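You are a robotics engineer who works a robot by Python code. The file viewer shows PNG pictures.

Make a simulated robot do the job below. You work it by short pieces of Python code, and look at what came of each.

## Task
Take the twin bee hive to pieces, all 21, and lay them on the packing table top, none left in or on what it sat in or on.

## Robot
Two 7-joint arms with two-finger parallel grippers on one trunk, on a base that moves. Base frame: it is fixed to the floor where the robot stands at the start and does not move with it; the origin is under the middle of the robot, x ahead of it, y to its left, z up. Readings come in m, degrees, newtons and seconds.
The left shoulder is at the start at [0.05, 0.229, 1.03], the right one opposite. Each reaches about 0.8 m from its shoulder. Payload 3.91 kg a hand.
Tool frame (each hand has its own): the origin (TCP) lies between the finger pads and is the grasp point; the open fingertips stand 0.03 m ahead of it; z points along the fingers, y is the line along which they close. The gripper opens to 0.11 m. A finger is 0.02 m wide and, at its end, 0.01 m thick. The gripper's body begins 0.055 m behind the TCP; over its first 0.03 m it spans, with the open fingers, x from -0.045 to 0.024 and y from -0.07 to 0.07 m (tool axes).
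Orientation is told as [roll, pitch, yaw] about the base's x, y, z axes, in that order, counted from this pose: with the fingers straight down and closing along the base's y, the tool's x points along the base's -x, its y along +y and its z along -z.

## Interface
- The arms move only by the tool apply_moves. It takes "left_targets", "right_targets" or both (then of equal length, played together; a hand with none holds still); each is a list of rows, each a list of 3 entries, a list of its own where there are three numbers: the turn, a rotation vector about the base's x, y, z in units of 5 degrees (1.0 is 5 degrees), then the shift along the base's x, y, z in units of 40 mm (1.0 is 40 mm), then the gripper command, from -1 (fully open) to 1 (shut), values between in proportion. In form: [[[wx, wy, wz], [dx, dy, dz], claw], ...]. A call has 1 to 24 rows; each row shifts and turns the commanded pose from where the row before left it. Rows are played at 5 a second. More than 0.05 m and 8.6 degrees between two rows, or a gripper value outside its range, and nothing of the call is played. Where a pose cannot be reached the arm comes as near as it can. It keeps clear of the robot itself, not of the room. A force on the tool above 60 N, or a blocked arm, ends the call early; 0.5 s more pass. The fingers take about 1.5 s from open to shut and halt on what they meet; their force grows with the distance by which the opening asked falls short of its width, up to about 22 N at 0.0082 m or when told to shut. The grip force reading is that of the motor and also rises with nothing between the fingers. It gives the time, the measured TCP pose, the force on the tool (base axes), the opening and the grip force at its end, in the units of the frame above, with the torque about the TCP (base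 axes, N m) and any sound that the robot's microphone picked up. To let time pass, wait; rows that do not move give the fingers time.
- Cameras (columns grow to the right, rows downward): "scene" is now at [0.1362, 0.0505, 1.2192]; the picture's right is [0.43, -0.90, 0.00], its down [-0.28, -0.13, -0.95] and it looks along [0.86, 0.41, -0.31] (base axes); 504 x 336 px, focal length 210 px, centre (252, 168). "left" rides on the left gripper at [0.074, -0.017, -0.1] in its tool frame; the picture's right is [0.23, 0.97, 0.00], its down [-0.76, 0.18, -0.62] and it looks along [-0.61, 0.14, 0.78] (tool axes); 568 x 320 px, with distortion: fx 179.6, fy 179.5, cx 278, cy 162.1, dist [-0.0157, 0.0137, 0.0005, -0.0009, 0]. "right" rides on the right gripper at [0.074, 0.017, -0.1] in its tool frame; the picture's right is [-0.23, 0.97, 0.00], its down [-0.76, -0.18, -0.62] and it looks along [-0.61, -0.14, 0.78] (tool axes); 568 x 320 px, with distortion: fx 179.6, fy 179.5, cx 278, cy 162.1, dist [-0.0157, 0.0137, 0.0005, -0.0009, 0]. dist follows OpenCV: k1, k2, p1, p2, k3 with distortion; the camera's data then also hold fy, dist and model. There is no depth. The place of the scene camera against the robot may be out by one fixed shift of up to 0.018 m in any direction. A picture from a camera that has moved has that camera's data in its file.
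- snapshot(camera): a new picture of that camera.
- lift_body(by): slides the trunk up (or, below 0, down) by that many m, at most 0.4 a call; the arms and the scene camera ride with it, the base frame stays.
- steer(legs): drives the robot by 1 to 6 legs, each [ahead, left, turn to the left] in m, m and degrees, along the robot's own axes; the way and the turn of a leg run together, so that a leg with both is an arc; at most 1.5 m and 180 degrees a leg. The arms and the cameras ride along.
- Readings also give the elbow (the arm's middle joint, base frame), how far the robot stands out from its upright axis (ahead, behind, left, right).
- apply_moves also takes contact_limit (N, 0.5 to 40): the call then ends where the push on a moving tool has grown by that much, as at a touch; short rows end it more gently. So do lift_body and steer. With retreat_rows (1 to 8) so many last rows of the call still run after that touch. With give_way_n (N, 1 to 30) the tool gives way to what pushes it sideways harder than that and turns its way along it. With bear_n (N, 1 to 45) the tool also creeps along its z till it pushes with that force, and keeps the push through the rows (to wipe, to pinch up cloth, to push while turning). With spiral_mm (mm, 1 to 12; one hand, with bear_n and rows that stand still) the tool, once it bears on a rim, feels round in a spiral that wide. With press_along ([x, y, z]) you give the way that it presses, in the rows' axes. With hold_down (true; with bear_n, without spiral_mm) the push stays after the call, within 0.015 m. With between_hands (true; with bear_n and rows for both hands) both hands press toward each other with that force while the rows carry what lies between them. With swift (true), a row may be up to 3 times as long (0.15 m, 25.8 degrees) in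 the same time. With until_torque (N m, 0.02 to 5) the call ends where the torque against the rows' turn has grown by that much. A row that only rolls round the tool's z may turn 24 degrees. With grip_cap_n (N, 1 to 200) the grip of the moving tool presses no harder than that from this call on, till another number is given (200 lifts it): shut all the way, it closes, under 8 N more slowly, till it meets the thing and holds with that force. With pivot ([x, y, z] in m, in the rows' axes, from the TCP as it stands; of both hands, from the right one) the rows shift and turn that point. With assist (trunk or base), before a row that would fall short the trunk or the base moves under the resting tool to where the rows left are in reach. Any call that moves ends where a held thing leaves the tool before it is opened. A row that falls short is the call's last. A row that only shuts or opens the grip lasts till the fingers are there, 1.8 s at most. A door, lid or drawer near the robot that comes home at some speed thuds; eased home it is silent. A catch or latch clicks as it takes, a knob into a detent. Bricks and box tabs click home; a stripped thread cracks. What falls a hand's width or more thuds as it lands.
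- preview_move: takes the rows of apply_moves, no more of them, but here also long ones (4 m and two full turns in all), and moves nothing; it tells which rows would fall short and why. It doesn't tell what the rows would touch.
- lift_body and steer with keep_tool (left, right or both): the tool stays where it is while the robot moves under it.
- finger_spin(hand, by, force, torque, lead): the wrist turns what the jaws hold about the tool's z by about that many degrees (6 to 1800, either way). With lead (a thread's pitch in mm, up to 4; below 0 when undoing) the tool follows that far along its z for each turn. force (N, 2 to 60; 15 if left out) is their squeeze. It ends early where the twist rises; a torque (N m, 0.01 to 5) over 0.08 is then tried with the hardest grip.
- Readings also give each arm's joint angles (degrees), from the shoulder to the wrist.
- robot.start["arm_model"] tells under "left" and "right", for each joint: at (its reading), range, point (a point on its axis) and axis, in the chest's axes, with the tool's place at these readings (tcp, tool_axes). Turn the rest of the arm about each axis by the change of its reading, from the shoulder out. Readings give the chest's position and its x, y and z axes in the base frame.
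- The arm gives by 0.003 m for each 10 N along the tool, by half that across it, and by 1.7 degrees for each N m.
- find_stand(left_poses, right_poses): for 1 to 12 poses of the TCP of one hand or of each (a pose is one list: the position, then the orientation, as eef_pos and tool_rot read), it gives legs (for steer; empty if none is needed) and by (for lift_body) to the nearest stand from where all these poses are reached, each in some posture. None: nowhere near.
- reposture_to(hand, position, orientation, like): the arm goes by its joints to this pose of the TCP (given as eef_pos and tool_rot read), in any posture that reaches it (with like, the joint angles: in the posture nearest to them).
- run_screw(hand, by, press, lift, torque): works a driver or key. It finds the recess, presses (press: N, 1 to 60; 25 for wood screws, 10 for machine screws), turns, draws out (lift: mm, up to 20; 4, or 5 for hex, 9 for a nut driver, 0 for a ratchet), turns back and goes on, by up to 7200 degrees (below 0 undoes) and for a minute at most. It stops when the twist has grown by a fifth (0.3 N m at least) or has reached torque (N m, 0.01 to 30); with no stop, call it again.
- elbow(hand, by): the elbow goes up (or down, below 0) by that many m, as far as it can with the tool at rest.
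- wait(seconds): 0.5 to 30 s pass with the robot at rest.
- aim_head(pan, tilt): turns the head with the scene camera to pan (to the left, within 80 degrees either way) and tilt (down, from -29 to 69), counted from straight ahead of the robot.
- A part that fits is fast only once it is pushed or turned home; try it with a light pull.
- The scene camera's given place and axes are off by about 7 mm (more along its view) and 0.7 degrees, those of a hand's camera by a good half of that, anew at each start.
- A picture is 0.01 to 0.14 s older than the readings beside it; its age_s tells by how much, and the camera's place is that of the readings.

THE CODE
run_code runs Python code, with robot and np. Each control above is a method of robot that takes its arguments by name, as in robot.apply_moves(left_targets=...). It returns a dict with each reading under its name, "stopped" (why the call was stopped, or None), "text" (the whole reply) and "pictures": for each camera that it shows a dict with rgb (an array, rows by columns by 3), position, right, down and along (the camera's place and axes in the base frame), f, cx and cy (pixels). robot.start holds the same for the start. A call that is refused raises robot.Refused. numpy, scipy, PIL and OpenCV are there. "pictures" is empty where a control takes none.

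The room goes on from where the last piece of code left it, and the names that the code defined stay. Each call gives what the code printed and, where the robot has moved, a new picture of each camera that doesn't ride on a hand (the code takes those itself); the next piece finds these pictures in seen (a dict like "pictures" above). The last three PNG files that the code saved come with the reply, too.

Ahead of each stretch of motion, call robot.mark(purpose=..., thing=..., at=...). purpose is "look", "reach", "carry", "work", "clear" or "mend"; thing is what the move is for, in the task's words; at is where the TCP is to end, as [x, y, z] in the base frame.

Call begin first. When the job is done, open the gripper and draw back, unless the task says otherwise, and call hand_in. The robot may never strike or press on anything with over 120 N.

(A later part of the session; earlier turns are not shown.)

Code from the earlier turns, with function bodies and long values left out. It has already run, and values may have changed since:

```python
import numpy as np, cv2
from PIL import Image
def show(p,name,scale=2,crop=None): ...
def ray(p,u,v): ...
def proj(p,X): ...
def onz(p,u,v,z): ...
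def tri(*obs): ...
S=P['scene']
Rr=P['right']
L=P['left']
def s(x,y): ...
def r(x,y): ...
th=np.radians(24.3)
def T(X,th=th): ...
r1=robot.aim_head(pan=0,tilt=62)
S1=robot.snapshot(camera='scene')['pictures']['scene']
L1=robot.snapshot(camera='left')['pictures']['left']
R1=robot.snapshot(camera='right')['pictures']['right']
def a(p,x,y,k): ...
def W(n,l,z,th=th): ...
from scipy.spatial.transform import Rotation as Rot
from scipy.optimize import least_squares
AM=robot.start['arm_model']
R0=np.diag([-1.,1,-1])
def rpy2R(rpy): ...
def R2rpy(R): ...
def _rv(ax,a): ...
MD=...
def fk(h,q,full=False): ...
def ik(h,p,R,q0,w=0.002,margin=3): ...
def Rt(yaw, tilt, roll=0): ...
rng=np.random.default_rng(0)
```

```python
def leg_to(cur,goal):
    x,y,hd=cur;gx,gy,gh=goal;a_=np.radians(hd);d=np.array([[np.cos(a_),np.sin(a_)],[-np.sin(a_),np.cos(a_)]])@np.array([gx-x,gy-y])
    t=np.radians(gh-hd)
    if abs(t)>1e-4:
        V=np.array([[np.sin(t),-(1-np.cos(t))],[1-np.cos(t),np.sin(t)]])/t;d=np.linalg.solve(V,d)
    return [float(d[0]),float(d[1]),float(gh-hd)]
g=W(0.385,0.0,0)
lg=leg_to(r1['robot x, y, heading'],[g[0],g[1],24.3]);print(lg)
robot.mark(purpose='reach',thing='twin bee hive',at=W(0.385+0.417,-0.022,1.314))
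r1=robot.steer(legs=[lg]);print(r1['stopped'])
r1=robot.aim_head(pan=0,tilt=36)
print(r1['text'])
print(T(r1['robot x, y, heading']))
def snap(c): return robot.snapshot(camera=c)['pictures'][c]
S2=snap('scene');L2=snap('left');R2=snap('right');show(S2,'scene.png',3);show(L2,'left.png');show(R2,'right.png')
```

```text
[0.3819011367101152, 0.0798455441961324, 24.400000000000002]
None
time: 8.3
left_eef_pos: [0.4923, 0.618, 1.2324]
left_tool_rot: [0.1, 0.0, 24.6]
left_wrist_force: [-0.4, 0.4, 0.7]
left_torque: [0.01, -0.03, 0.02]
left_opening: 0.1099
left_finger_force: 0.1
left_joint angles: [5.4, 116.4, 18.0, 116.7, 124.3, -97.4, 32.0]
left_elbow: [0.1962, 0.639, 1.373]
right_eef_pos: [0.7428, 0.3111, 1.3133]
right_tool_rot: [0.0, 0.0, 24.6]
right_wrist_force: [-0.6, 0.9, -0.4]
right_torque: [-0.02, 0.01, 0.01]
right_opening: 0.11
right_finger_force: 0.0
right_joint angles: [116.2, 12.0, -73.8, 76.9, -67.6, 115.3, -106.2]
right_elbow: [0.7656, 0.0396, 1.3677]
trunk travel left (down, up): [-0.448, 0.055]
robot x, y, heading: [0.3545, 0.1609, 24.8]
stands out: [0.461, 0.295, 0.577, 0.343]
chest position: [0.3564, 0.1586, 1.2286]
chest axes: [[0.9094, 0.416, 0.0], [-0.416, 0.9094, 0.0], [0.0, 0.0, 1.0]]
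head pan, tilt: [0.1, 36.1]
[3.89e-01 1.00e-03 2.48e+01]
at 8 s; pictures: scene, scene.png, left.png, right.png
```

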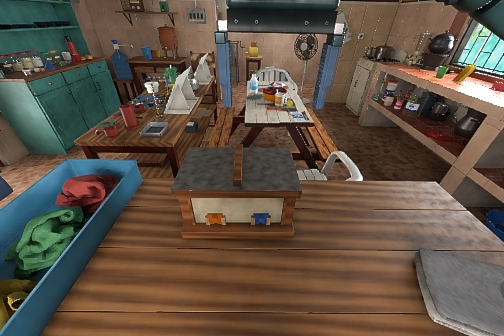

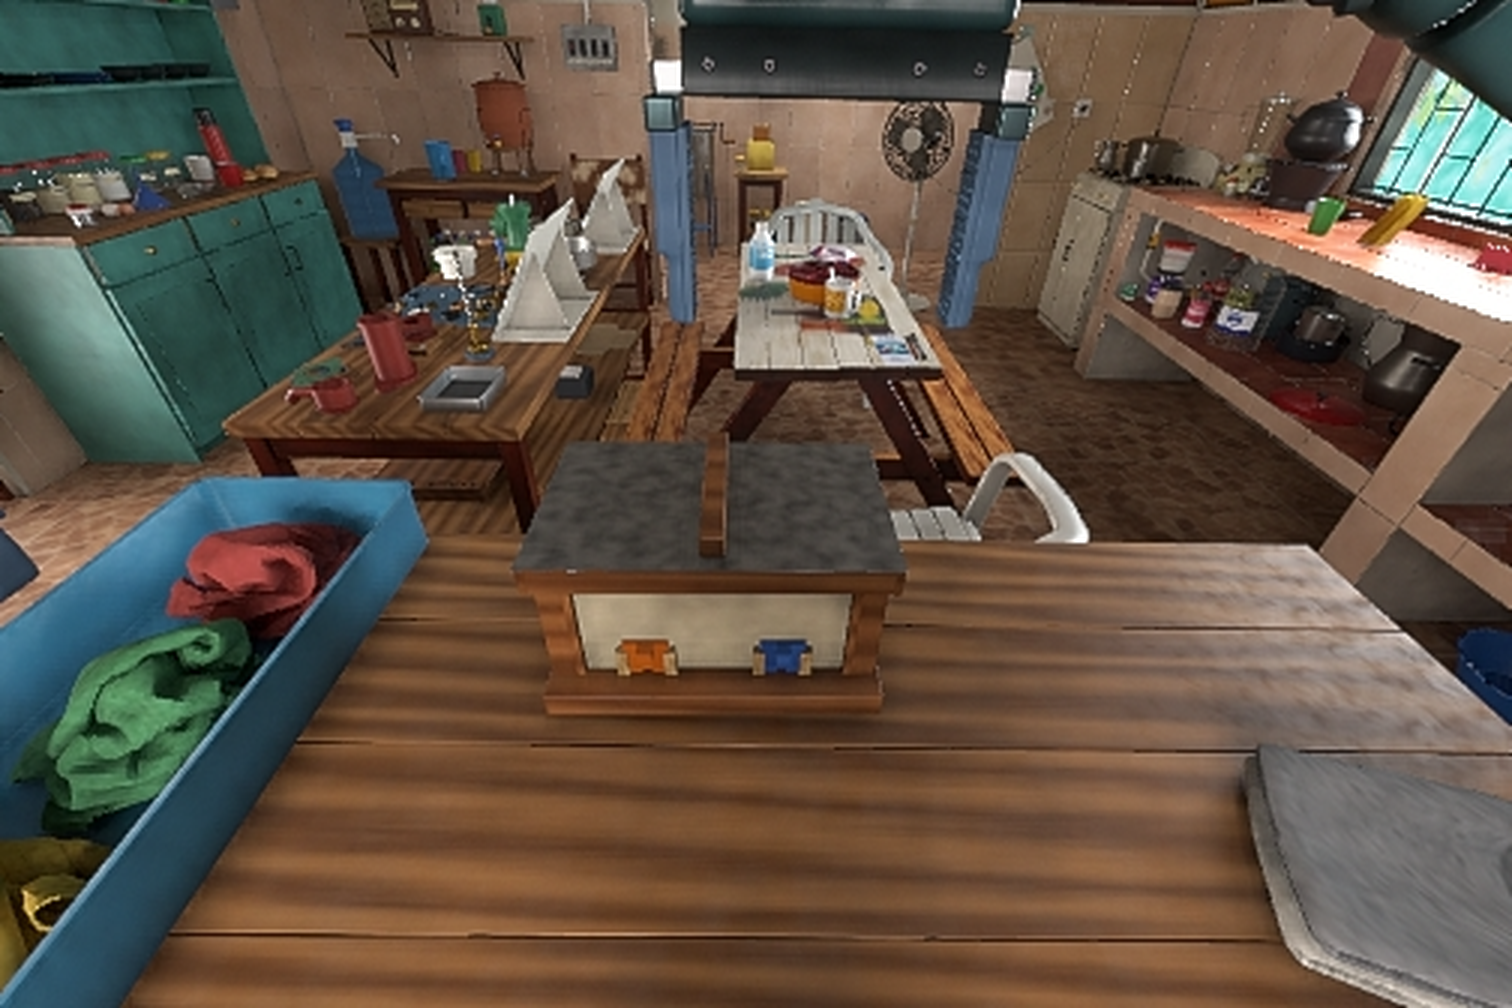

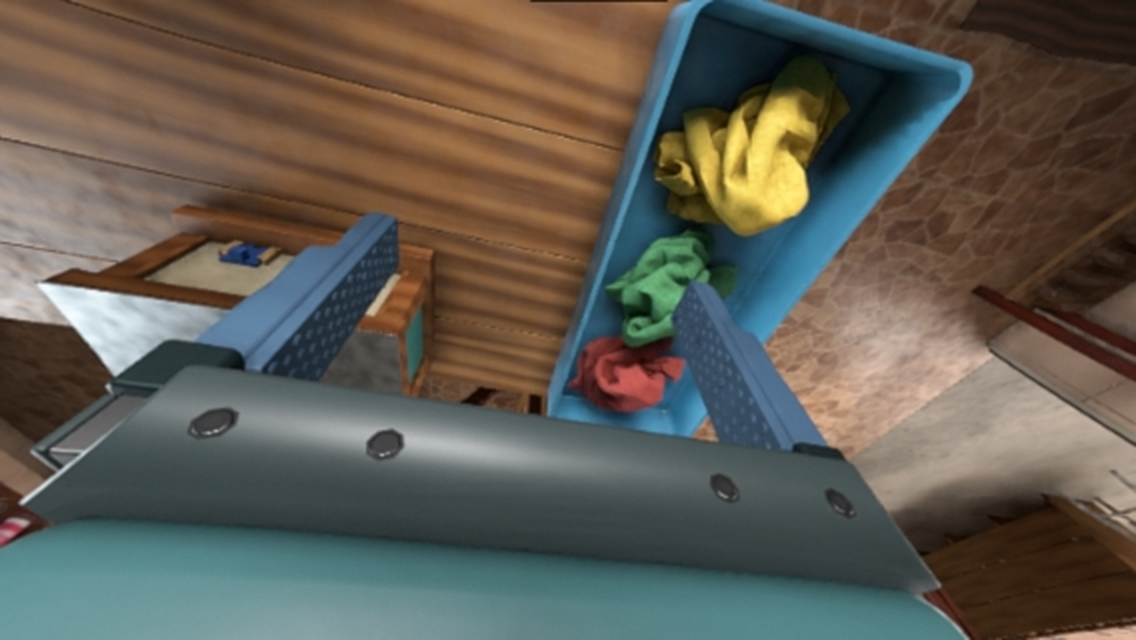

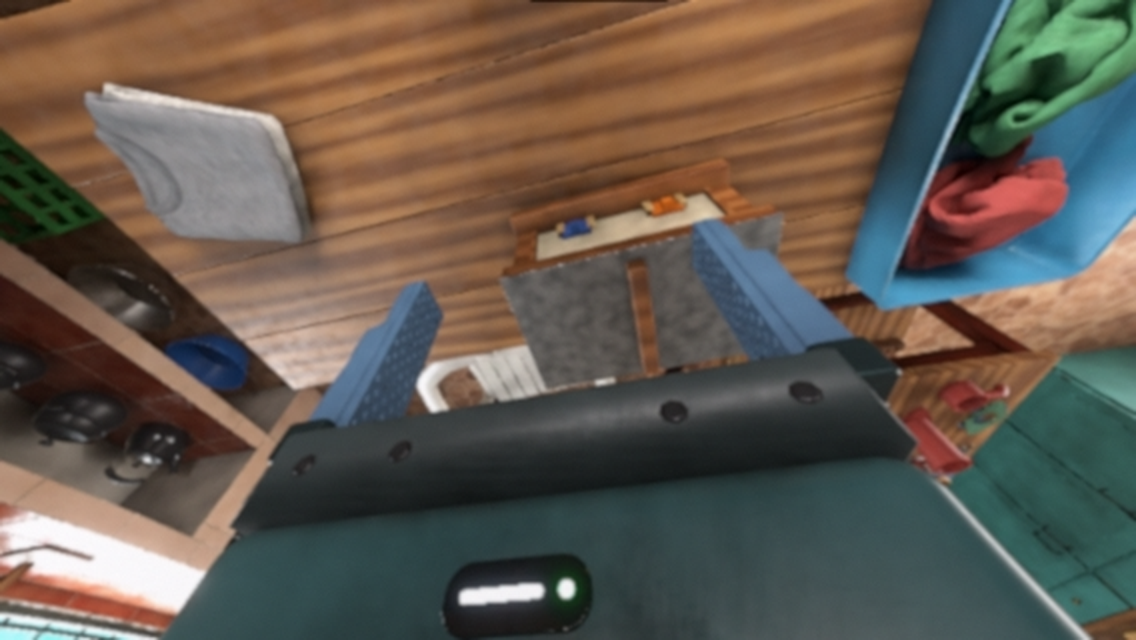

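```python
from PIL import ImageDraw
def zoom(p,name,crop,k=None,step=10,pts=None,lines=None,gam=1.0,rot=False):
    x0,y0,x1,y1=crop
    if k is None:k=int(min(1400/(x1-x0),1000/(y1-y0)))
    a_=p['rgb'][y0:y1,x0:x1]
    if gam!=1:a_=(255*(a_/255.)**gam).astype(np.uint8)
    im=Image.fromarray(a_).resize(((x1-x0)*k,(y1-y0)*k),Image.BICUBIC);d=ImageDraw.Draw(im)
    f=lambda u,v:((u-x0+.5)*k,(v-y0+.5)*k)
    for u in range((x0+step-1)//step*step,x1,step):
        X=f(u,0)[0];d.line([X,0,X,8],fill='yellow');d.text((X+2,8),str(u),fill='yellow')
    for v in range((y0+step-1)//step*step,y1,step):
        Y=f(0,v)[1];d.line([0,Y,8,Y],fill='yellow');d.text((10,Y-4),str(v),fill='yellow')
    if pts is not None:
        for u,v in proj(p,np.array(pts)):
            X,Y=f(u,v);d.ellipse([X-3,Y-3,X+3,Y+3],outline='lime')
    if lines is not None:
        for A_,B_ in lines:
            q=proj(p,np.linspace(A_,B_,8));d.line([f(u,v) for u,v in q],fill='lime')
    im.save(name)
    global ZZ
    ZZ[name]=(p,x0,y0,k);print(name,'k',k,im.size)
ZZ={}
def Z(name,X,Y):
    p,x0,y0,k=ZZ[name];return (p,X/k+x0-.5,Y/k+y0-.5)
zoom(S2,'s2.png',(165,138,310,243),9)
zoom(R2,'r2.png',(245,70,400,200),7)
zoom(L2,'l2.png',(10,95,230,205),6)
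```

```text
s2.png k 9 (1305, 945)
r2.png k 7 (1085, 910)
l2.png k 6 (1320, 660)
at 8 s; pictures: s2.png, r2.png, l2.png
```

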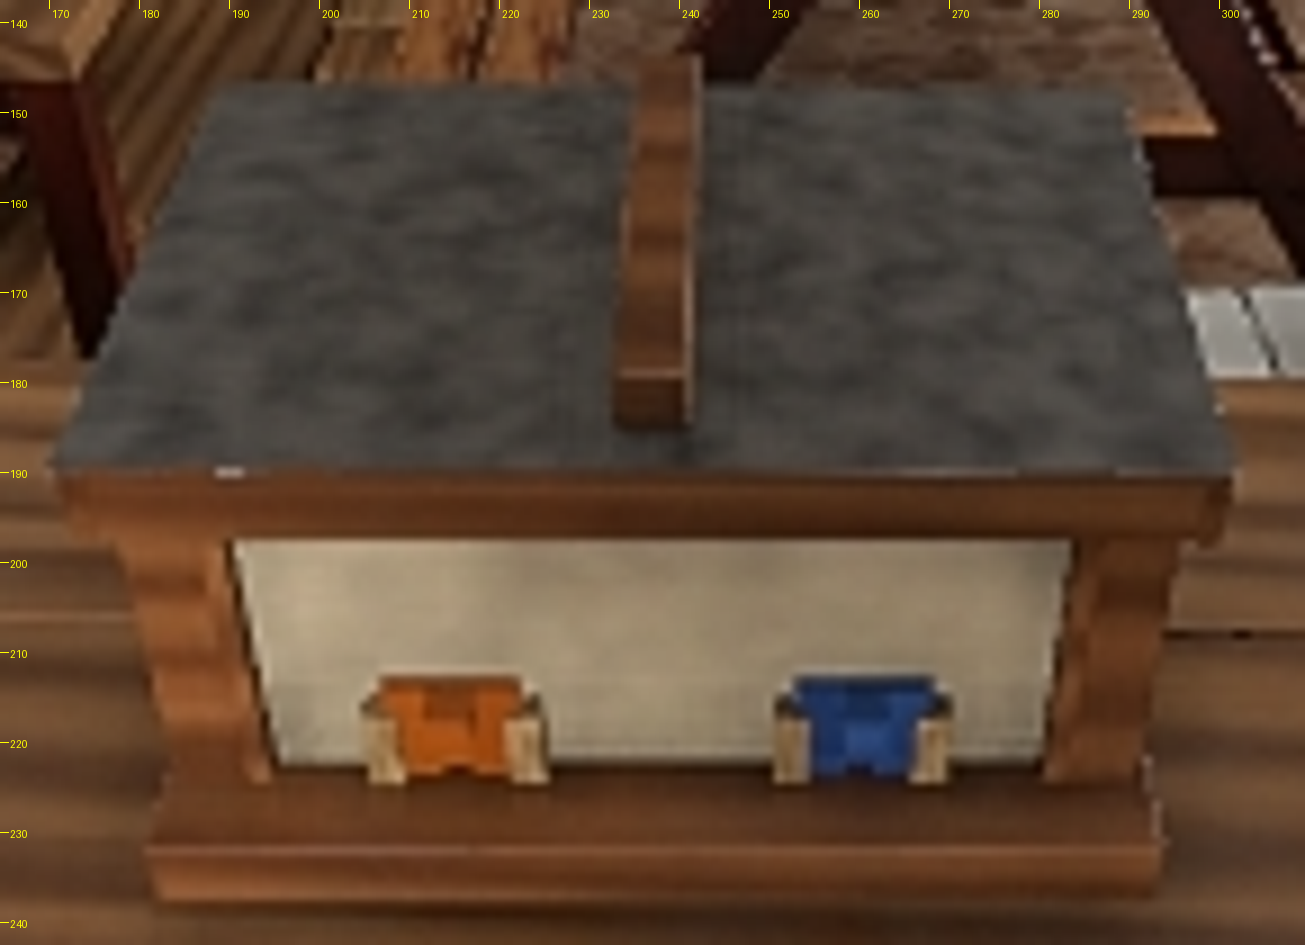

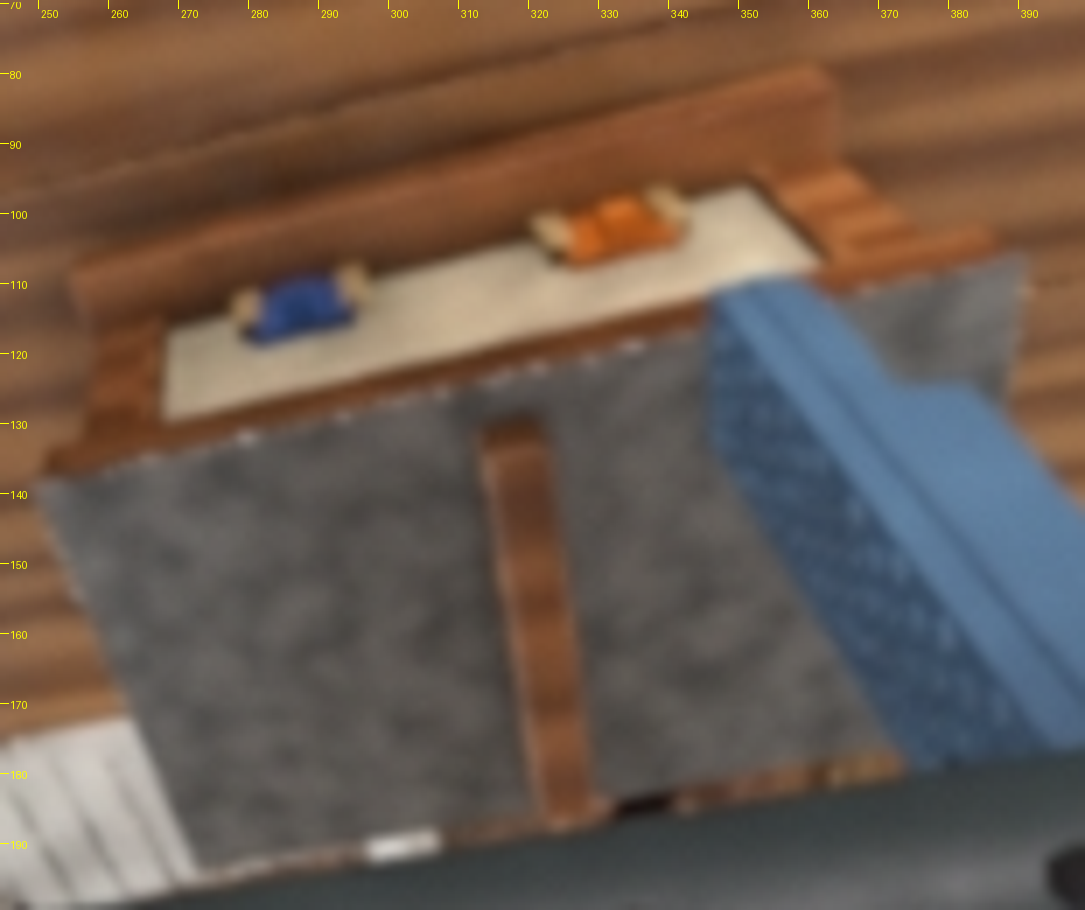

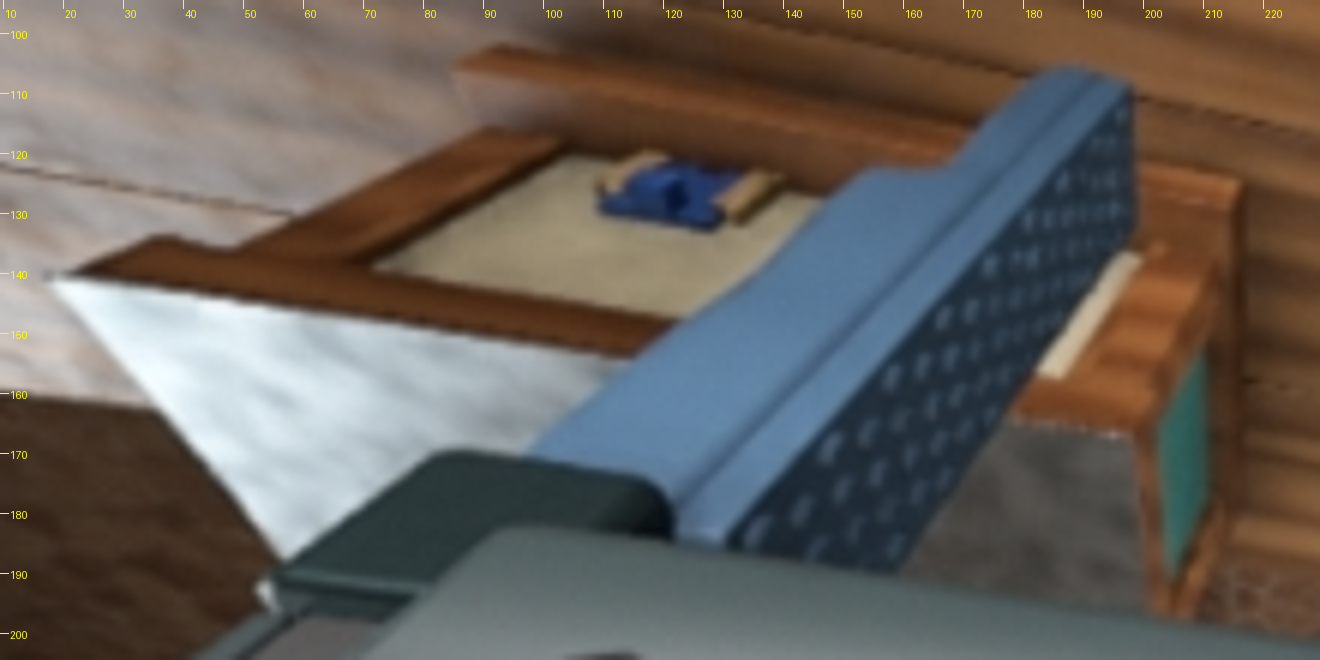

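```python
OBS=[]
def cam_of(p): return p.get('cam') or ('scene' if 'dist' not in p else None)
for p_,c in [(S,'scene'),(S1,'scene'),(S2,'scene'),(L,'left'),(L1,'left'),(L2,'left'),(Rr,'right'),(R1,'right'),(R2,'right')]:p_['cam']=c
def snap(c):
    p=robot.snapshot(camera=c)['pictures'][c];p['cam']=c;return p
CAL={c:np.zeros(6) for c in('scene','left','right')}
def corr(p,cal=None):
    e=(cal or CAL)[p['cam']];B=np.array([p['right'],p['down'],p['along']]).T
    U,_,Vt=np.linalg.svd(B);B=U@Vt
    B2=B@Rot.from_rotvec(e[:3]).as_matrix()
    q=dict(p);q.update(position=np.array(p['position'])+B@e[3:],right=B2[:,0],down=B2[:,1],along=B2[:,2]);return q
def ob(name,*o,w=1.0):
    for p,u,v in o:OBS.append((name,p,u,v,w))
ob('roofFL',s(125,293),a(R1,1047,293,2),Z('s2.png',50,464),Z('r2.png',1028,252),Z('l2.png',1137,432))
ob('roofFR',s(1018,303),Z('s2.png',1233,473),Z('r2.png',37,482),Z('l2.png',46,276))
ob('roofBR',s(945,183),Z('s2.png',1122,90),Z('r2.png',197,878))
ob('roofBL',s(228,170),Z('s2.png',217,83))
ob('hFL',s(550,230),r(682,712),Z('s2.png',616,373),Z('r2.png',548,441))
ob('hFR',s(603,230),r(595,735),Z('s2.png',690,373),Z('r2.png',482,450))
ob('hBL',s(560,143),r(680,880),Z('s2.png',640,55),Z('r2.png',592,822))
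ob('baseFLb',s(150,735),r(648,97),Z('s2.png',156,900),Z('l2.png',1243,178),a(R1,930,233,2))
ob('baseFRb',s(990,742),Z('s2.png',1157,897),Z('l2.png',492,43))
ob('baseFLt',s(150,672),Z('s2.png',143,850),Z('l2.png',1235,200),Z('r2.png',828,72))
ob('baseFRt',s(990,680),Z('s2.png',1165,850),Z('l2.png',453,68),Z('r2.png',68,270))
ob('panelBL',s(250,632),r(595,228),Z('s2.png',280,766),Z('r2.png',748,186))
ob('panelBR',s(890,640),Z('s2.png',1040,763),Z('r2.png',167,326),Z('l2.png',568,152))
ob('blueTR',s(800,543),Z('s2.png',935,678),Z('r2.png',250,346),Z('l2.png',598,212))
ob('blueTL',s(683,543),Z('s2.png',795,678),Z('r2.png',355,325),Z('l2.png',715,230))
ob('orTL',s(350,542),r(570,340),Z('s2.png',380,680),Z('r2.png',680,243))
ob('orTR',s(462,542),r(432,380),Z('s2.png',520,680),Z('r2.png',570,266))
ob('tableBR',a(S,1190,548,3),a(S2,1307,545,3),a(R2,293,388,2),w=.6)
ob('tableFR',a(S1,1150,202,3),a(L1,0,313,2),w=.4)
FIX={}
def bundle(verbose=True,extra=None):
    names=[n for n in dict.fromkeys(o[0] for o in OBS) if n not in FIX]
    X0=np.array([tri(*[(corr(o[1]),o[2],o[3]) for o in OBS if o[0]==n])[0] for n in names])
    cs=['scene','left','right']
    sg=np.r_[[np.radians(.5)]*3,.006,.006,.009,[np.radians(.28)]*3,.0025,.0025,.003,[np.radians(.28)]*3,.0025,.0025,.003]
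    def unpack(x):
        cal={c:x[6*i:6*i+6]*sg[6*i:6*i+6] for i,c in enumerate(cs)};Xs=dict(zip(names,x[18:].reshape(-1,3)));Xs.update(FIX);return cal,Xs
    def f(x):
        cal,Xs=unpack(x);cache={};res=[]
        for n,p,u,v,w in OBS:
            if id(p) not in cache:cache[id(p)]=corr(p,cal)
            res.append((proj(cache[id(p)],Xs[n])[0]-[u,v])*w/.5)
        return np.r_[np.ravel(res),x[:18],extra(Xs,cal) if extra else []]
    x0=np.r_[np.concatenate([CAL[c] for c in cs])/sg,X0.ravel()]
    sol=least_squares(f,x0,loss='soft_l1',f_scale=2,x_scale=np.r_[np.ones(18),np.ones(X0.size)*.003])
    cal,Xs=unpack(sol.x);CAL.update(cal);res=sol.fun[:2*len(OBS)].reshape(-1,2)*.5
    if verbose:
        for c in cs:print(c,np.degrees(cal[c][:3]).round(2),(cal[c][3:]*1000).round(1))
        for n in Xs:print(n,T4(Xs[n]),[round(float(np.linalg.norm(e)),1) for e,o in zip(res,OBS) if o[0]==n])
    return Xs
def T4(X):
    X=np.asarray(X);return np.round([X[0]*np.cos(th)+X[1]*np.sin(th),-X[0]*np.sin(th)+X[1]*np.cos(th),X[2]],4)
np.set_printoptions(suppress=True,linewidth=160)
XS=bundle()
```

```text
scene [ 0.42  0.36 -1.24] [-1.9  2.8 -4.4]
left [-0.17  0.06  0.1 ] [-0.4  0.8  3. ]
right [-0.09 -0.    0.28] [-0.4  2.3 -0.1]
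roofFL [0.9523 0.2235 0.9938] [0.4, 0.2, 0.3, 0.5, 0.1]
roofFR [ 0.9586 -0.1371  0.999 ] [0.5, 0.4, 0.4, 0.3]
roofBR [ 1.1991 -0.134   0.9941] [0.2, 0.3, 0.1]
roofBL [1.1823 0.2319 0.9954] [0.1, 0.1]
hFL [0.975  0.0533 1.0171] [0.2, 0.4, 0.3, 0.1]
hFR [0.9725 0.0295 1.0197] [0.4, 0.3, 0.2, 0.2]
hBL [1.1785 0.0616 1.0161] [0.5, 0.5, 0.3, 1.1]
baseFLb [0.9334 0.2176 0.8081] [0.5, 0.3, 0.3, 0.2, 2.0]
baseFRb [ 0.9426 -0.137   0.8102] [0.3, 0.1, 0.1]
baseFLt [0.933  0.2173 0.8332] [0.6, 0.5, 0.8, 0.9]
baseFRt [ 0.9432 -0.135   0.8362] [0.3, 0.4, 0.6, 0.9]
panelBL [0.9726 0.1807 0.8349] [0.5, 0.0, 0.5, 0.2]
panelBR [ 0.9765 -0.0957  0.8403] [0.2, 0.1, 0.1, 0.1]
blueTR [ 0.9764 -0.0546  0.8835] [0.0, 0.1, 0.1, 0.1]
blueTL [ 0.9762 -0.006   0.8824] [0.4, 0.1, 0.5, 0.4]
orTL [0.9742 0.1381 0.8786] [0.1, 0.3, 0.4, 0.1]
orTR [0.9731 0.0905 0.88  ] [0.3, 0.4, 0.3, 0.1]
tableBR [ 1.2542 -0.8109  0.8062] [0.4, 0.5, 0.2]
tableFR [ 0.5584 -0.801   0.8158] [0.4, 0.4]
at 8 s; pictures: none, as the robot has not moved
```

```python
def ex1(X,cal):
    e=[]
    for g in (['roofFL','roofFR','roofBR','roofBL'],['hFL','hFR','hBL'],['baseFLb','baseFRb','tableBR','tableFR'],['baseFLt','baseFRt'],['panelBL','panelBR'],['blueTR','blueTL','orTL','orTR']):
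        e+=[(X[n][2]-X[g[0]][2])/.0005 for n in g[1:]]
    u=X['roofFL']-X['roofFR'];u/=np.linalg.norm(u);v=np.cross(u,[0,0,1])
    for A_,B_ in (('roofBL','roofBR'),('baseFLb','baseFRb'),('baseFLt','baseFRt'),('panelBL','panelBR'),('blueTR','orTL'),('baseFLb','baseFLt'),('hFL','hFR')):e.append((X[A_]-X[B_])@v/.0005)
    for A_,B_ in (('roofBL','roofFL'),('roofBR','roofFR'),('hFL','hBL')):e.append((X[A_]-X[B_])@u/.0005)
    return np.array(e)
XS=bundle(extra=ex1)
u_=XS['roofFL']-XS['roofFR'];print('hive heading',np.degrees(np.arctan2(-u_[0],u_[1])))
```

```text
scene [ 0.48  0.32 -1.03] [-2.2  3.8 -5.6]
left [-0.15  0.14  0.15] [-0.9  0.9  4.6]
right [0.   0.08 0.31] [-0.3  2.3 -1. ]
roofFL [0.9501 0.2244 0.9958] [0.6, 0.2, 0.4, 0.3, 0.3]
roofFR [ 0.9609 -0.1382  0.9958] [0.3, 0.5, 0.7, 0.3]
roofBR [ 1.1942 -0.1315  0.9959] [0.2, 0.6, 0.5]
roofBL [1.1834 0.2315 0.9959] [0.2, 0.5]
hFL [0.9725 0.0542 1.0189] [0.2, 0.5, 0.4, 0.3]
hFR [0.9731 0.0311 1.0192] [0.2, 0.7, 0.3, 0.6]
hBL [1.1732 0.0605 1.0189] [0.8, 1.0, 0.2, 0.8]
baseFLb [0.9324 0.2191 0.8092] [0.5, 0.2, 0.2, 0.3, 2.2]
baseFRb [ 0.9429 -0.1356  0.8091] [0.2, 0.2, 0.0]
baseFLt [0.9324 0.2187 0.8344] [0.5, 0.5, 0.7, 1.1]
baseFRt [ 0.943  -0.1338  0.8345] [0.5, 0.5, 0.9, 0.9]
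panelBL [0.9694 0.1809 0.8379] [0.5, 0.2, 0.3, 0.5]
panelBR [ 0.9775 -0.095   0.838 ] [0.2, 0.1, 0.2, 0.2]
blueTR [ 0.9771 -0.0539  0.8813] [0.3, 0.2, 0.2, 0.1]
blueTL [ 0.9762 -0.0048  0.8814] [0.3, 0.1, 0.3, 0.3]
orTL [0.9714 0.1385 0.8812] [0.1, 0.4, 0.4, 0.2]
orTR [0.9716 0.0916 0.8813] [0.2, 0.4, 0.3, 0.1]
tableBR [ 1.2472 -0.8039  0.8092] [0.7, 0.4, 0.3]
tableFR [ 0.5615 -0.8092  0.8092] [0.5, 0.5]
hive heading 26.002640927531072
at 8 s; pictures: none, as the robot has not moved
```

```python
ZT=0.809
HTH=np.radians(26.0);HO=(XS['roofFL']+XS['roofBR']+XS['roofFR']+XS['roofBL'])/4
def Rz(d): return Rot.from_euler('z',d,degrees=True).as_matrix()
def Rx(d): return Rot.from_euler('x',d,degrees=True).as_matrix()
def Ry(d): return Rot.from_euler('y',d,degrees=True).as_matrix()
def Hw(a_,b_,z): return np.array([HO[0]+a_*np.cos(HTH)-b_*np.sin(HTH),HO[1]+a_*np.sin(HTH)+b_*np.cos(HTH),z])
def Hc(X):
    d=np.asarray(X)-HO;return np.round([d[0]*np.cos(HTH)+d[1]*np.sin(HTH),-d[0]*np.sin(HTH)+d[1]*np.cos(HTH),X[2]],4)
for n in XS:print(n,Hc(XS[n]))
print('HO',T4(HO))
def allsol(h,p,R,N=14):
    out=[]
    for k in range(N):
        q0=rng.uniform(MD[h]['rng'][:,0],MD[h]['rng'][:,1]);q,e,ea=ik(h,p,R,q0)
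        if e<.002 and ea<1: out.append(q.round())
    return sorted(out,key=lambda q:(q[5]>0,q[2]))
for h,sg in (('right',-1),('left',1)):
  for flip in (0,180):
    print('==',h,flip)
    for nm,p,R in (('lay fwd, u out',[.5,sg*.35,-.35],Ry(-55)@Rz(sg*90)@Rt(flip,30)),('lay fwd,u in',[.5,sg*.1,-.35],Ry(-55)@Rz(-sg*90)@Rt(flip,30)),('lay inward',[.3,sg*.1,-.35],Rx(-sg*55)@Rt(flip,30))):
        ss=allsol(h,np.array(p),R);print(nm);[print('   ',x) for x in ss[::2]]
```

```text
roofFL [-0.1167  0.1814  0.9958]
roofFR [-0.1167 -0.1814  0.9958]
roofBR [ 0.1167 -0.1816  0.9959]
roofBL [0.1167 0.1816 0.9959]
hFL [-0.0994  0.0106  1.0189]
hFR [-0.0995 -0.0125  1.0192]
hBL [0.1015 0.0109 1.0189]
baseFLb [-0.1346  0.1766  0.8092]
baseFRb [-0.1346 -0.1783  0.8091]
baseFLt [-0.1346  0.1762  0.8344]
baseFRt [-0.1345 -0.1765  0.8345]
panelBL [-0.0988  0.1373  0.8379]
panelBR [-0.0988 -0.1387  0.838 ]
blueTR [-0.0979 -0.0976  0.8813]
blueTL [-0.0974 -0.0485  0.8814]
orTL [-0.0979  0.0949  0.8812]
orTR [-0.0992  0.048   0.8813]
tableBR [ 0.1497 -0.8552  0.8092]
tableFR [-0.5359 -0.8403  0.8092]
HO [1.0722 0.0466 0.9959]
== right 0
lay fwd, u out
    [  81.   48. -130.  104.    8.  -79. -156.]
    [ 30.  51. -62. 104. -11. -78. 169.]
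    [  5. -20.  23. 104. -33. -41.  84.]
    [  0.  -3.   7. 104. 146.  51. -74.]
    [  2. -12.  15. 104. 146.  46. -85.]
lay fwd,u in
    [  90.   30. -144.  104.  -31.  -41.   65.]
    [ 21.  38. -50. 104.  19. -31. -46.]
    [  13.   31.  -37.  104. -154.   35.  116.]
    [  10.   28.  -33.  104. -152.   36.  111.]
lay inward
    [ 31.  64. -90. 129. -28. -21. 142.]
    [-16.  49. -34. 129.  37. -25.  58.]
    [ 22.  63. -79. 129. 161.  20. -50.]
    [  -5.   57.  -48.  129. -161.   20.  -97.]
== right 180
lay fwd, u out
    [  90.   41. -144.  104.   13.  -77.   33.]
    [ 38.  53. -73. 104.  -8. -79.  -6.]
    [  4. -16.  19. 104. -33. -43. -91.]
lay fwd,u in
    [ 31.  43. -64. 104.  10. -28. 152.]
    [  8.  24. -28. 104.  30. -39. 104.]
    [ -0. -12.   4. 104.  30. -59.  60.]
    [  21.   38.  -50.  104. -161.   31.  -47.]
lay inward
    [  77.   50. -144.  129.  -52.  -41.    4.]
    [  45.   63. -105.  129.  -37.  -25.  -25.]
    [ 167.  128.  142.  129.   32.  -23. -114.]
    [ 22.  63. -79. 129. 161.  20. 130.]
    [ 165.  130.  144.  129. -145.   24.   62.]
== left 0
lay fwd, u out
    [  71.   52. -116.  104.    4.  -80. -164.]
    [ 11.  39. -34. 104. -20. -73. 150.]
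    [  0.  13.  -6. 104. -31. -60. 123.]
    [ 13.  42. -38. 104. 161.  74. -27.]
lay fwd,u in
    [  90.   30. -144.  104.  -31.  -41.   65.]
    [ 50.  46. -89. 104.  -7. -28.   3.]
    [ 10.  27. -33. 104.  28. -37. -70.]
    [  -0.   -9.    1.  104. -149.   57.   63.]
lay inward
    [ 38.  64. -97. 129. -33. -23. 148.]
    [-12.  53. -40. 129.  30. -22.  68.]
    [ -30.   18.   -9.  129. -126.   50. -161.]
== left 180
lay fwd, u out
    [  90.   41. -144.  104.   13.  -77.   33.]
    [  7.  35. -27. 104. -23. -71. -35.]
    [  5. -19.  21. 104. -33. -42. -94.]
    [  4. -17.  20. 104. 147.  43.  88.]
lay fwd,u in
    [ 39.  45. -75. 104.   2. -28. 167.]
    [ 11.  29. -34. 104.  27. -36. 112.]
    [ 10.  27. -32. 104.  28. -37. 109.]
    [  1. -20.  10. 104.  28. -63.  52.]
lay inward
    [  50.   62. -111.  129.  -41.  -26.  -20.]
    [  46.   63. -107.  129.  -38.  -25.  -24.]
    [  -5.   57.  -48.  129. -161.   20.   83.]
at 8 s; pictures: none, as the robot has not moved
```

```python
from scipy.spatial.transform import Slerp
ST=r1
def upd(r):
    global ST
    if 'left_eef_pos' in r: ST=r
    return r
def pose(h): return np.array(ST[h+'_eef_pos']),rpy2R(ST[h+'_tool_rot'])
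def claw(op): return float(np.clip(1-2*op/0.11,-1,1))
GR={'left':-1.,'right':-1.}
def brief(r=None):
    r=r or ST
    print('t',r['time'],'stopped:',r['stopped'],'base',T4(r['robot x, y, heading']),'chest z',r['chest position'][2])
    for h in('left','right'):
        print(' ',h,'H',Hc(r[h+'_eef_pos']),'T',T4(r[h+'_eef_pos']),'rot',r[h+'_tool_rot'],'F',r[h+'_wrist_force'],'M',r[h+'_torque'],'op',r[h+'_opening'],r[h+'_finger_force'],'q',r[h+'_joint angles'])
    for ln in r['text'].split('\n'):
        if not any(ln.startswith(k) for k in('time','left_','right_','trunk','robot x','stands','chest','head')):print('  >',ln)
def RH(tilt,yaw=0,flip=180): return Rz(26.0+yaw)@Rt(flip,tilt)
def toChest(p,R,st=None):
    st=st or ST;C=np.array(st['chest axes']).T
    return C.T@(p-np.array(st['chest position'])),C.T@R
pg=Hw(-0.085,0,1.15);Rg=RH(35)
q,e,ea=ik('right',*toChest(pg,Rg),np.array([70,0,-80,60,45,-75,-130.]));print(q,e,ea)
q2,e,ea=ik('right',*toChest(Hw(-0.011,0,1.029),Rg),q);print(q2,e,ea)
robot.mark(purpose='reach',thing='hive roof',at=list(Hw(-0.011,0,1.029)))
r=upd(robot.reposture_to(hand='right',position=list(map(float,pg)),orientation=list(map(float,R2rpy(Rg))),like=list(map(float,q))));brief()
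R3=snap('right');show(R3,'right.png',2.5)
```

```text
[  85.06998323    0.55693203  -67.2858577    70.78468858   45.74160669  -92.90979312 -120.72467484] 2.0730858582691717e-06 0.0003827505960428959
[  77.85113736   -7.59533655  -72.12151469   43.42789062   41.23049174  -70.65845611 -129.5105737 ] 3.058268433257312e-07 4.228598957128271e-05
t 13.6 stopped: None base [ 0.3893  0.0008 24.8   ] chest z 1.2256
  left H [-0.3597  0.3249  1.2325] T [0.703  0.3607 1.2325] rot [0.1, 0.0, 24.6] F [0.3, 0.8, 0.4] M [-0.04, 0.03, 0.01] op 0.1099 0.0 q [5.4, 116.6, 18.2, 116.4, 124.6, -97.5, 31.9]
  right H [-0.0848 -0.0012  1.1496] T [0.9874 0.0429 1.1496] rot [-0.1, 35.0, -153.8] F [0.3, -0.2, 0.0] M [-0.01, -0.03, 0.03] op 0.11 0.0 q [85.9, 0.7, -67.9, 70.3, 46.9, -92.4, -120.9]
at 14 s; pictures: scene, right.png
```

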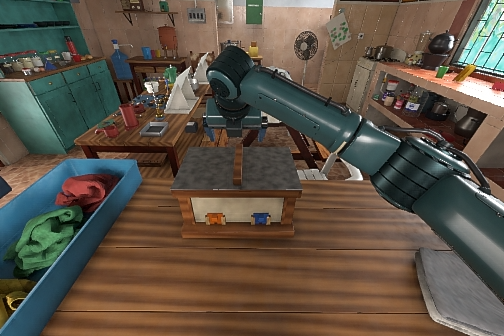

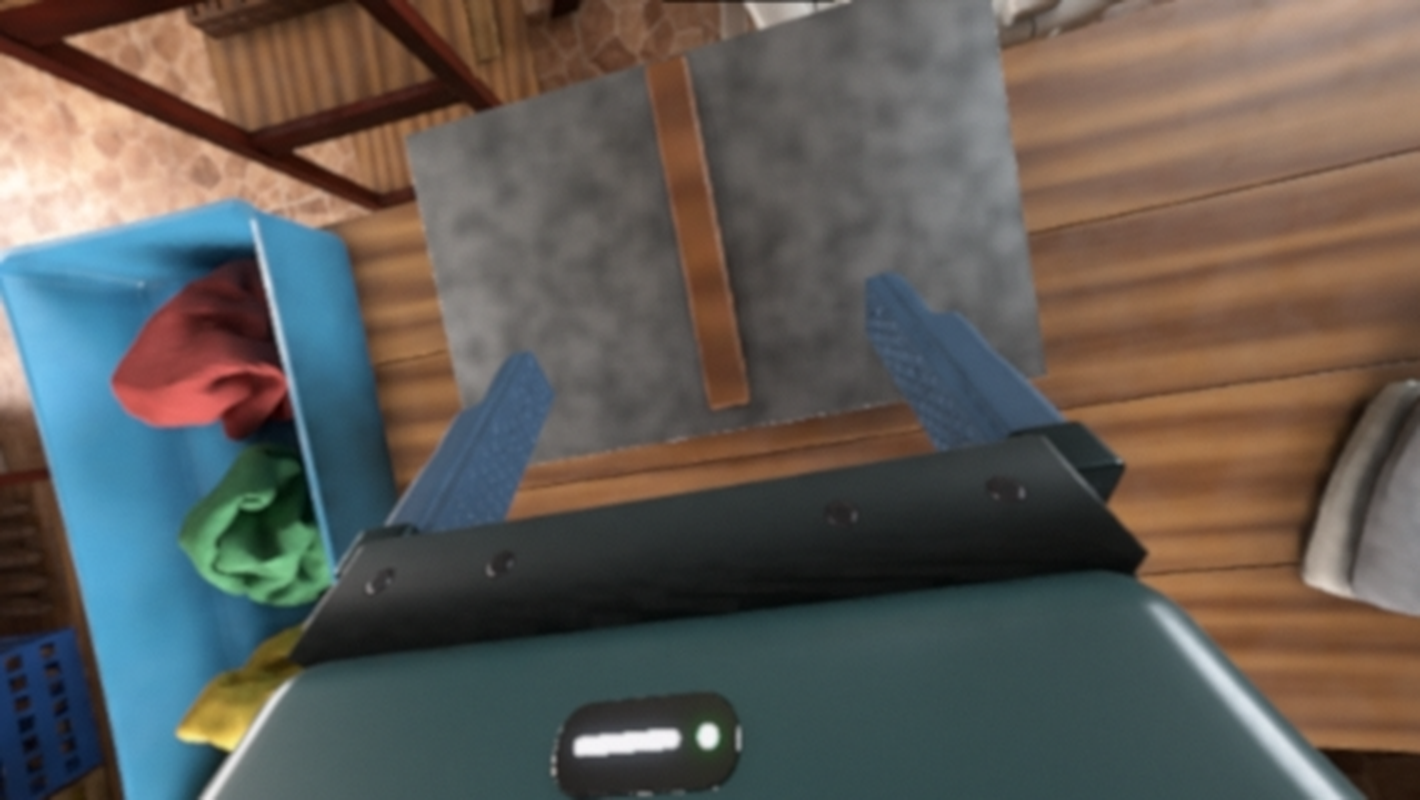

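```python
def a(p,x,y,k): return (p,x/k-.5,y/k-.5)
for n,(x,y) in dict(roofBL=(405,135),roofFR=(1046,372),hFL=(712,409),hFR=(750,403),hBL=(645,65)).items(): ob(n,a(R3,x,y,2.5))
XS=bundle(extra=ex1)
u_=XS['roofFL']-XS['roofFR'];print('hive heading',np.degrees(np.arctan2(-u_[0],u_[1])))
for n in XS:print(n,Hc(XS[n]))

def sample_path(start,wps,vmax=0.04,wmax=7.5,rad=0.04,ease=True):
    """start=(p,R,c); wps: list of dict(p,R,c,v,w,r). returns list of (p,R,c) at row rate, corners rounded"""
    P=[start[0]];Rs=[start[1]];C=[start[2]];D=[0.];RAD=[0]
    for w in wps:
        p=np.array(w.get('p',P[-1]),float);R=w.get('R',Rs[-1]);c=w.get('c',C[-1])
        ang=np.degrees(Rot.from_matrix(R@Rs[-1].T).magnitude())
        d=max(np.linalg.norm(p-P[-1])/w.get('v',vmax),ang/w.get('w',wmax),w.get('n',0),1e-3)
        P.append(p);Rs.append(R);C.append(c);D.append(D[-1]+d);RAD.append(w.get('r',rad))
    D=np.array(D);P=np.array(P);sl=Slerp(D,Rot.from_matrix(np.array(Rs)))
    def lin(t):
        t=min(max(t,0),D[-1]);return np.array([np.interp(t,D,P[:,i]) for i in range(3)]),sl(t).as_matrix()
    bl=[]
    for i in range(1,len(P)-1):
        d0=D[i]-D[i-1];d1=D[i+1]-D[i];l0=np.linalg.norm(P[i]-P[i-1]);l1=np.linalg.norm(P[i+1]-P[i])
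        t0=min(d0/2,RAD[i]/max(l0,1e-6)*d0);t1=min(d1/2,RAD[i]/max(l1,1e-6)*d1)
        if RAD[i]>0:bl.append((D[i]-t0,D[i]+t1,i))
    def at(t):
        for t0,t1,i in bl:
            if t0<t<t1:
                u=(t-t0)/(t1-t0);pa,Ra=lin(t0);pb,Rb=lin(t1)
                p=(1-u)**2*pa+2*u*(1-u)*P[i]+u*u*pb
                va=Rot.from_matrix(Ra@Rs[i].T).as_rotvec();vb=Rot.from_matrix(Rb@Rs[i].T).as_rotvec()
                return p,Rot.from_rotvec((1-u)**2*va+u*u*vb).as_matrix()@Rs[i]
        return lin(t)
    tot=D[-1]
    N=int(np.ceil(tot+(1.0 if ease and tot>1.5 else 0)))
    wts=np.ones(N)
    if ease and N>=3:wts[0]=wts[-1]=.5
    ts=np.cumsum(wts)/wts.sum()*tot
    return [(*at(t),float(np.interp(t,D,C))) for t in ts]
def to_rows(p0,R0_,seq):
    rows=[]
    for p,R,c in seq:
        w=np.degrees(Rot.from_matrix(R@R0_.T).as_rotvec());d=p-p0
        n=int(max(1,np.ceil(np.linalg.norm(d)/.0495),np.ceil(np.linalg.norm(w)/8.5)))
        for k in range(n):rows.append([[float(x) for x in w/5/n],[float(x) for x in d/.04/n],float(np.clip(c,-1,1))])
        p0,R0_=p,R
    return rows
def plan(h,wps,start=None,**k):
    p,R=start or pose(h);return to_rows(p,R,sample_path((p,R,GR[h]),wps,**k))
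def pad(h,rows,n,front=False):
    if front:return [[[0,0,0],[0,0,0],GR[h]]]*(n-len(rows))+rows
    c=rows[-1][2] if rows else GR[h];return rows+[[[0,0,0],[0,0,0],c]]*(n-len(rows))
def chunks(n):
    k=int(np.ceil(n/24));e=np.round(np.linspace(0,n,k+1)).astype(int);return list(zip(e[:-1],e[1:]))
def play(left=None,right=None,quiet=False,**kw):
    d={h:r for h,r in(('left',left),('right',right)) if r}
    n=max(len(r) for r in d.values());d={h:pad(h,r,n) for h,r in d.items()}
    for i,j in chunks(n):
        r=upd(robot.apply_moves(**{h+'_targets':x[i:j] for h,x in d.items()},**kw))
        for h in d:GR[h]=d[h][j-1][2]
        if r['stopped']:print('STOPPED',r['stopped']);break
    if not quiet:brief()
    return r
def merge(rows,k):
    out=[]
    for i in range(0,len(rows),k):
        g=rows[i:i+k];R=Rot.identity()
        for x in g:R=Rot.from_rotvec(np.radians(np.array(x[0])*5))*R
        out.append([[float(x) for x in np.degrees(R.as_rotvec())/5],[float(x) for x in np.sum([x[1] for x in g],0)],g[-1][2]])
    return out
def prev(left=None,right=None):
    d={h:r for h,r in(('left',left),('right',right)) if r}
    n=max(len(r) for r in d.values());k=int(np.ceil(n/24))
    o=robot.preview_move(**{h+'_targets':merge(pad(h,r,n),k) for h,r in d.items()});print(n,'rows:',o['text']);return o
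rows=plan('right',[dict(p=Hw(-0.03,0,1.075),R=RH(35),c=claw(.06)),dict(p=Hw(-0.012,0,1.030),c=claw(.055),v=.02)])
prev(right=rows)
```

```text
scene [ 0.41  0.34 -1.09] [-2.5  3.9 -5.7]
left [-0.04  0.15  0.1 ] [-0.5  0.7  5.4]
right [ 0.04 -0.04  0.26] [ 0.5  2.1 -1.6]
roofFL [0.9507 0.2249 0.9939] [0.6, 0.1, 0.3, 0.5, 0.3]
roofFR [ 0.9621 -0.1392  0.9939] [0.5, 0.7, 0.8, 0.5, 0.4]
roofBR [ 1.1949 -0.132   0.994 ] [0.1, 0.5, 0.6]
roofBL [1.1834 0.2322 0.9939] [0.1, 0.4, 0.2]
hFL [0.9718 0.0542 1.018 ] [0.2, 0.5, 0.4, 0.5, 0.1]
hFR [0.9724 0.0315 1.0183] [0.1, 0.7, 0.4, 0.4, 0.3]
hBL [1.1706 0.0607 1.018 ] [0.8, 0.8, 0.2, 1.3, 0.2]
baseFLb [0.9319 0.2192 0.8078] [0.5, 0.1, 0.2, 0.2, 2.1]
baseFRb [ 0.943  -0.136   0.8077] [0.2, 0.3, 0.0]
baseFLt [0.9319 0.2188 0.8329] [0.6, 0.5, 0.7, 1.1]
baseFRt [ 0.9431 -0.1343  0.8329] [0.6, 0.5, 0.9, 1.1]
panelBL [0.9689 0.181  0.8366] [0.4, 0.1, 0.3, 0.6]
panelBR [ 0.9775 -0.0952  0.8366] [0.2, 0.1, 0.3, 0.2]
blueTR [ 0.9771 -0.054   0.88  ] [0.3, 0.1, 0.3, 0.1]
blueTL [ 0.9761 -0.0048  0.88  ] [0.3, 0.1, 0.3, 0.3]
orTL [0.9711 0.1386 0.8799] [0.2, 0.3, 0.4, 0.2]
orTR [0.9713 0.0918 0.88  ] [0.2, 0.4, 0.3, 0.1]
tableBR [ 1.2481 -0.8062  0.8078] [0.7, 0.3, 0.1]
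tableFR [ 0.5619 -0.8096  0.8078] [0.5, 0.5]
hive heading 26.10221541879688
roofFL [-0.1161  0.1818  0.9939]
roofFR [-0.1155 -0.1824  0.9939]
roofBR [ 0.1174 -0.1821  0.994 ]
roofBL [0.1167 0.1823 0.9939]
hFL [-0.1001  0.0106  1.018 ]
hFR [-0.1002 -0.0121  1.0183]
hBL [0.0988 0.0112 1.018 ]
baseFLb [-0.1351  0.1767  0.8078]
baseFRb [-0.1345 -0.1786  0.8077]
baseFLt [-0.1351  0.1763  0.8329]
baseFRt [-0.1344 -0.1769  0.8329]
panelBL [-0.0992  0.1374  0.8366]
panelBR [-0.0988 -0.1389  0.8366]
blueTR [-0.098  -0.0977  0.88  ]
blueTL [-0.0975 -0.0485  0.88  ]
orTL [-0.0983  0.095   0.8799]
orTR [-0.0995  0.0482  0.88  ]
tableBR [ 0.1505 -0.8576  0.8078]
tableFR [-0.5354 -0.8407  0.8078]
6 rows: every row is in reach
at 14 s; pictures: scene
```

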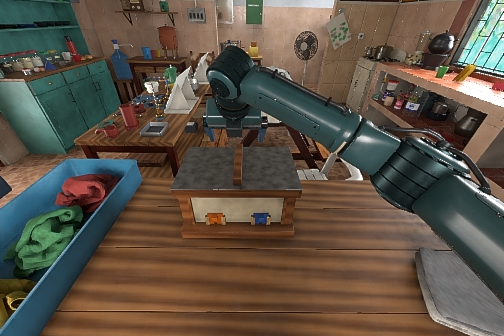

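```python
robot.mark(purpose='reach',thing='hive roof',at=list(Hw(-0.012,0,1.028)))
rows=plan('right',[dict(p=Hw(-0.03,-0.0005,1.075),R=RH(35),c=claw(.06)),dict(p=Hw(-0.012,-0.0005,1.028),c=claw(.05),v=.018)])
r=play(right=rows)
if not r['stopped'] and abs(r['right_wrist_force'][2])<5:
    r=play(right=[[[0,0,0],[0,0,0],1.0]])
R4=snap('right');show(R4,'right.png',2)
```

```text
t 15.7 stopped: None base [ 0.3893  0.0008 24.8   ] chest z 1.2256
  left H [-0.3597  0.3249  1.2324] T [0.703  0.3607 1.2324] rot [0.1, 0.0, 24.6] F [0.1, 0.3, 0.3] M [0.03, 0.01, -0.01] op 0.1099 0.2 q [5.4, 116.6, 18.2, 116.4, 124.6, -97.5, 31.9]
  right H [-0.0127  0.0004  1.027 ] T [1.0594 0.0466 1.027 ] rot [0.1, 34.8, -154.3] F [0.2, -0.3, 0.3] M [-0.01, -0.01, -0.03] op 0.0504 0.0 q [78.3, -8.0, -72.3, 42.8, 41.7, -70.8, -129.4]
  > right joints allow a turn about the tool's z of: [300.0, -50.0]
t 16.4 stopped: None base [ 0.3893  0.0008 24.8   ] chest z 1.2256
  left H [-0.3597  0.3248  1.2324] T [0.703  0.3606 1.2324] rot [0.1, 0.0, 24.6] F [0.2, 1.0, 0.2] M [0.02, 0.01, 0.01] op 0.1099 0.1 q [5.4, 116.6, 18.2, 116.4, 124.6, -97.5, 31.9]
  right H [-0.0127  0.0001  1.027 ] T [1.0594 0.0463 1.027 ] rot [0.2, 34.8, -154.3] F [0.7, -0.9, -0.5] M [-0.03, 0.02, 0.02] op 0.0238 22.5 q [78.3, -7.9, -72.3, 42.8, 41.7, -70.8, -129.5]
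  > right joints allow a turn about the tool's z of: [300.0, -50.0]
at 16 s; pictures: scene, right.png
```

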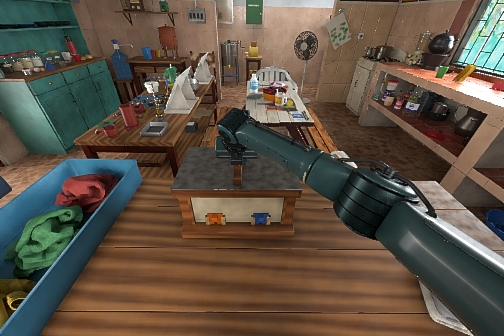

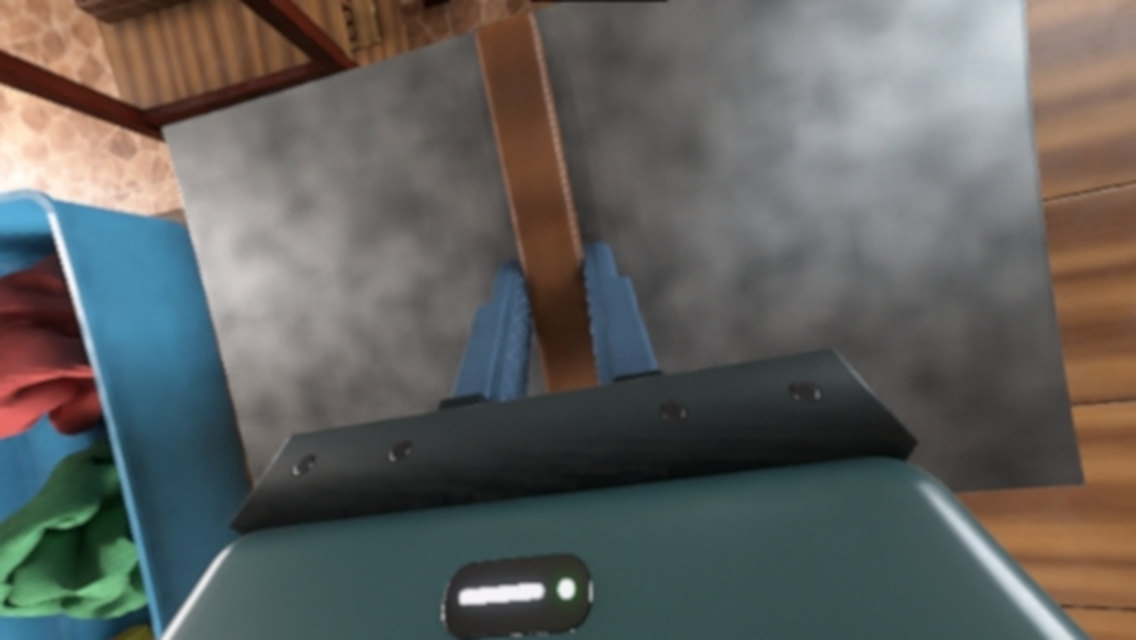

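```python
robot.mark(purpose='carry',thing='hive roof',at=list(Hw(-0.012,0,1.10)))
p,R=pose('right')
r=play(right=plan('right',[dict(p=p+[0,0,.03],v=.008),dict(p=p+[0,0,.075],v=.02)]))
R5=snap('right');show(R5,'right.png',2);S5=snap('scene');zoom(S5,'s.png',(150,100,330,245),6)
```

```text
t 18.2 stopped: None base [ 0.3893  0.0008 24.8   ] chest z 1.2256
  left H [-0.3591  0.325   1.2322] T [0.7036 0.3607 1.2322] rot [0.1, 0.0, 24.6] F [0.4, -0.5, 0.2] M [-0.02, -0.01, 0.0] op 0.1099 0.0 q [5.4, 116.6, 18.2, 116.4, 124.6, -97.5, 31.9]
  right H [-0.0113  0.0005  1.1029] T [1.0608 0.0467 1.1029] rot [0.3, 34.8, -154.3] F [-0.1, 0.4, -5.5] M [-0.03, 0.04, 0.02] op 0.0238 21.9 q [85.2, -8.2, -68.5, 43.3, 44.6, -77.6, -132.3]
  > right joints allow a turn about the tool's z of: [320.0, -40.0]
s.png k 6 (1080, 870)
at 18 s; pictures: scene, right.png, s.png
```

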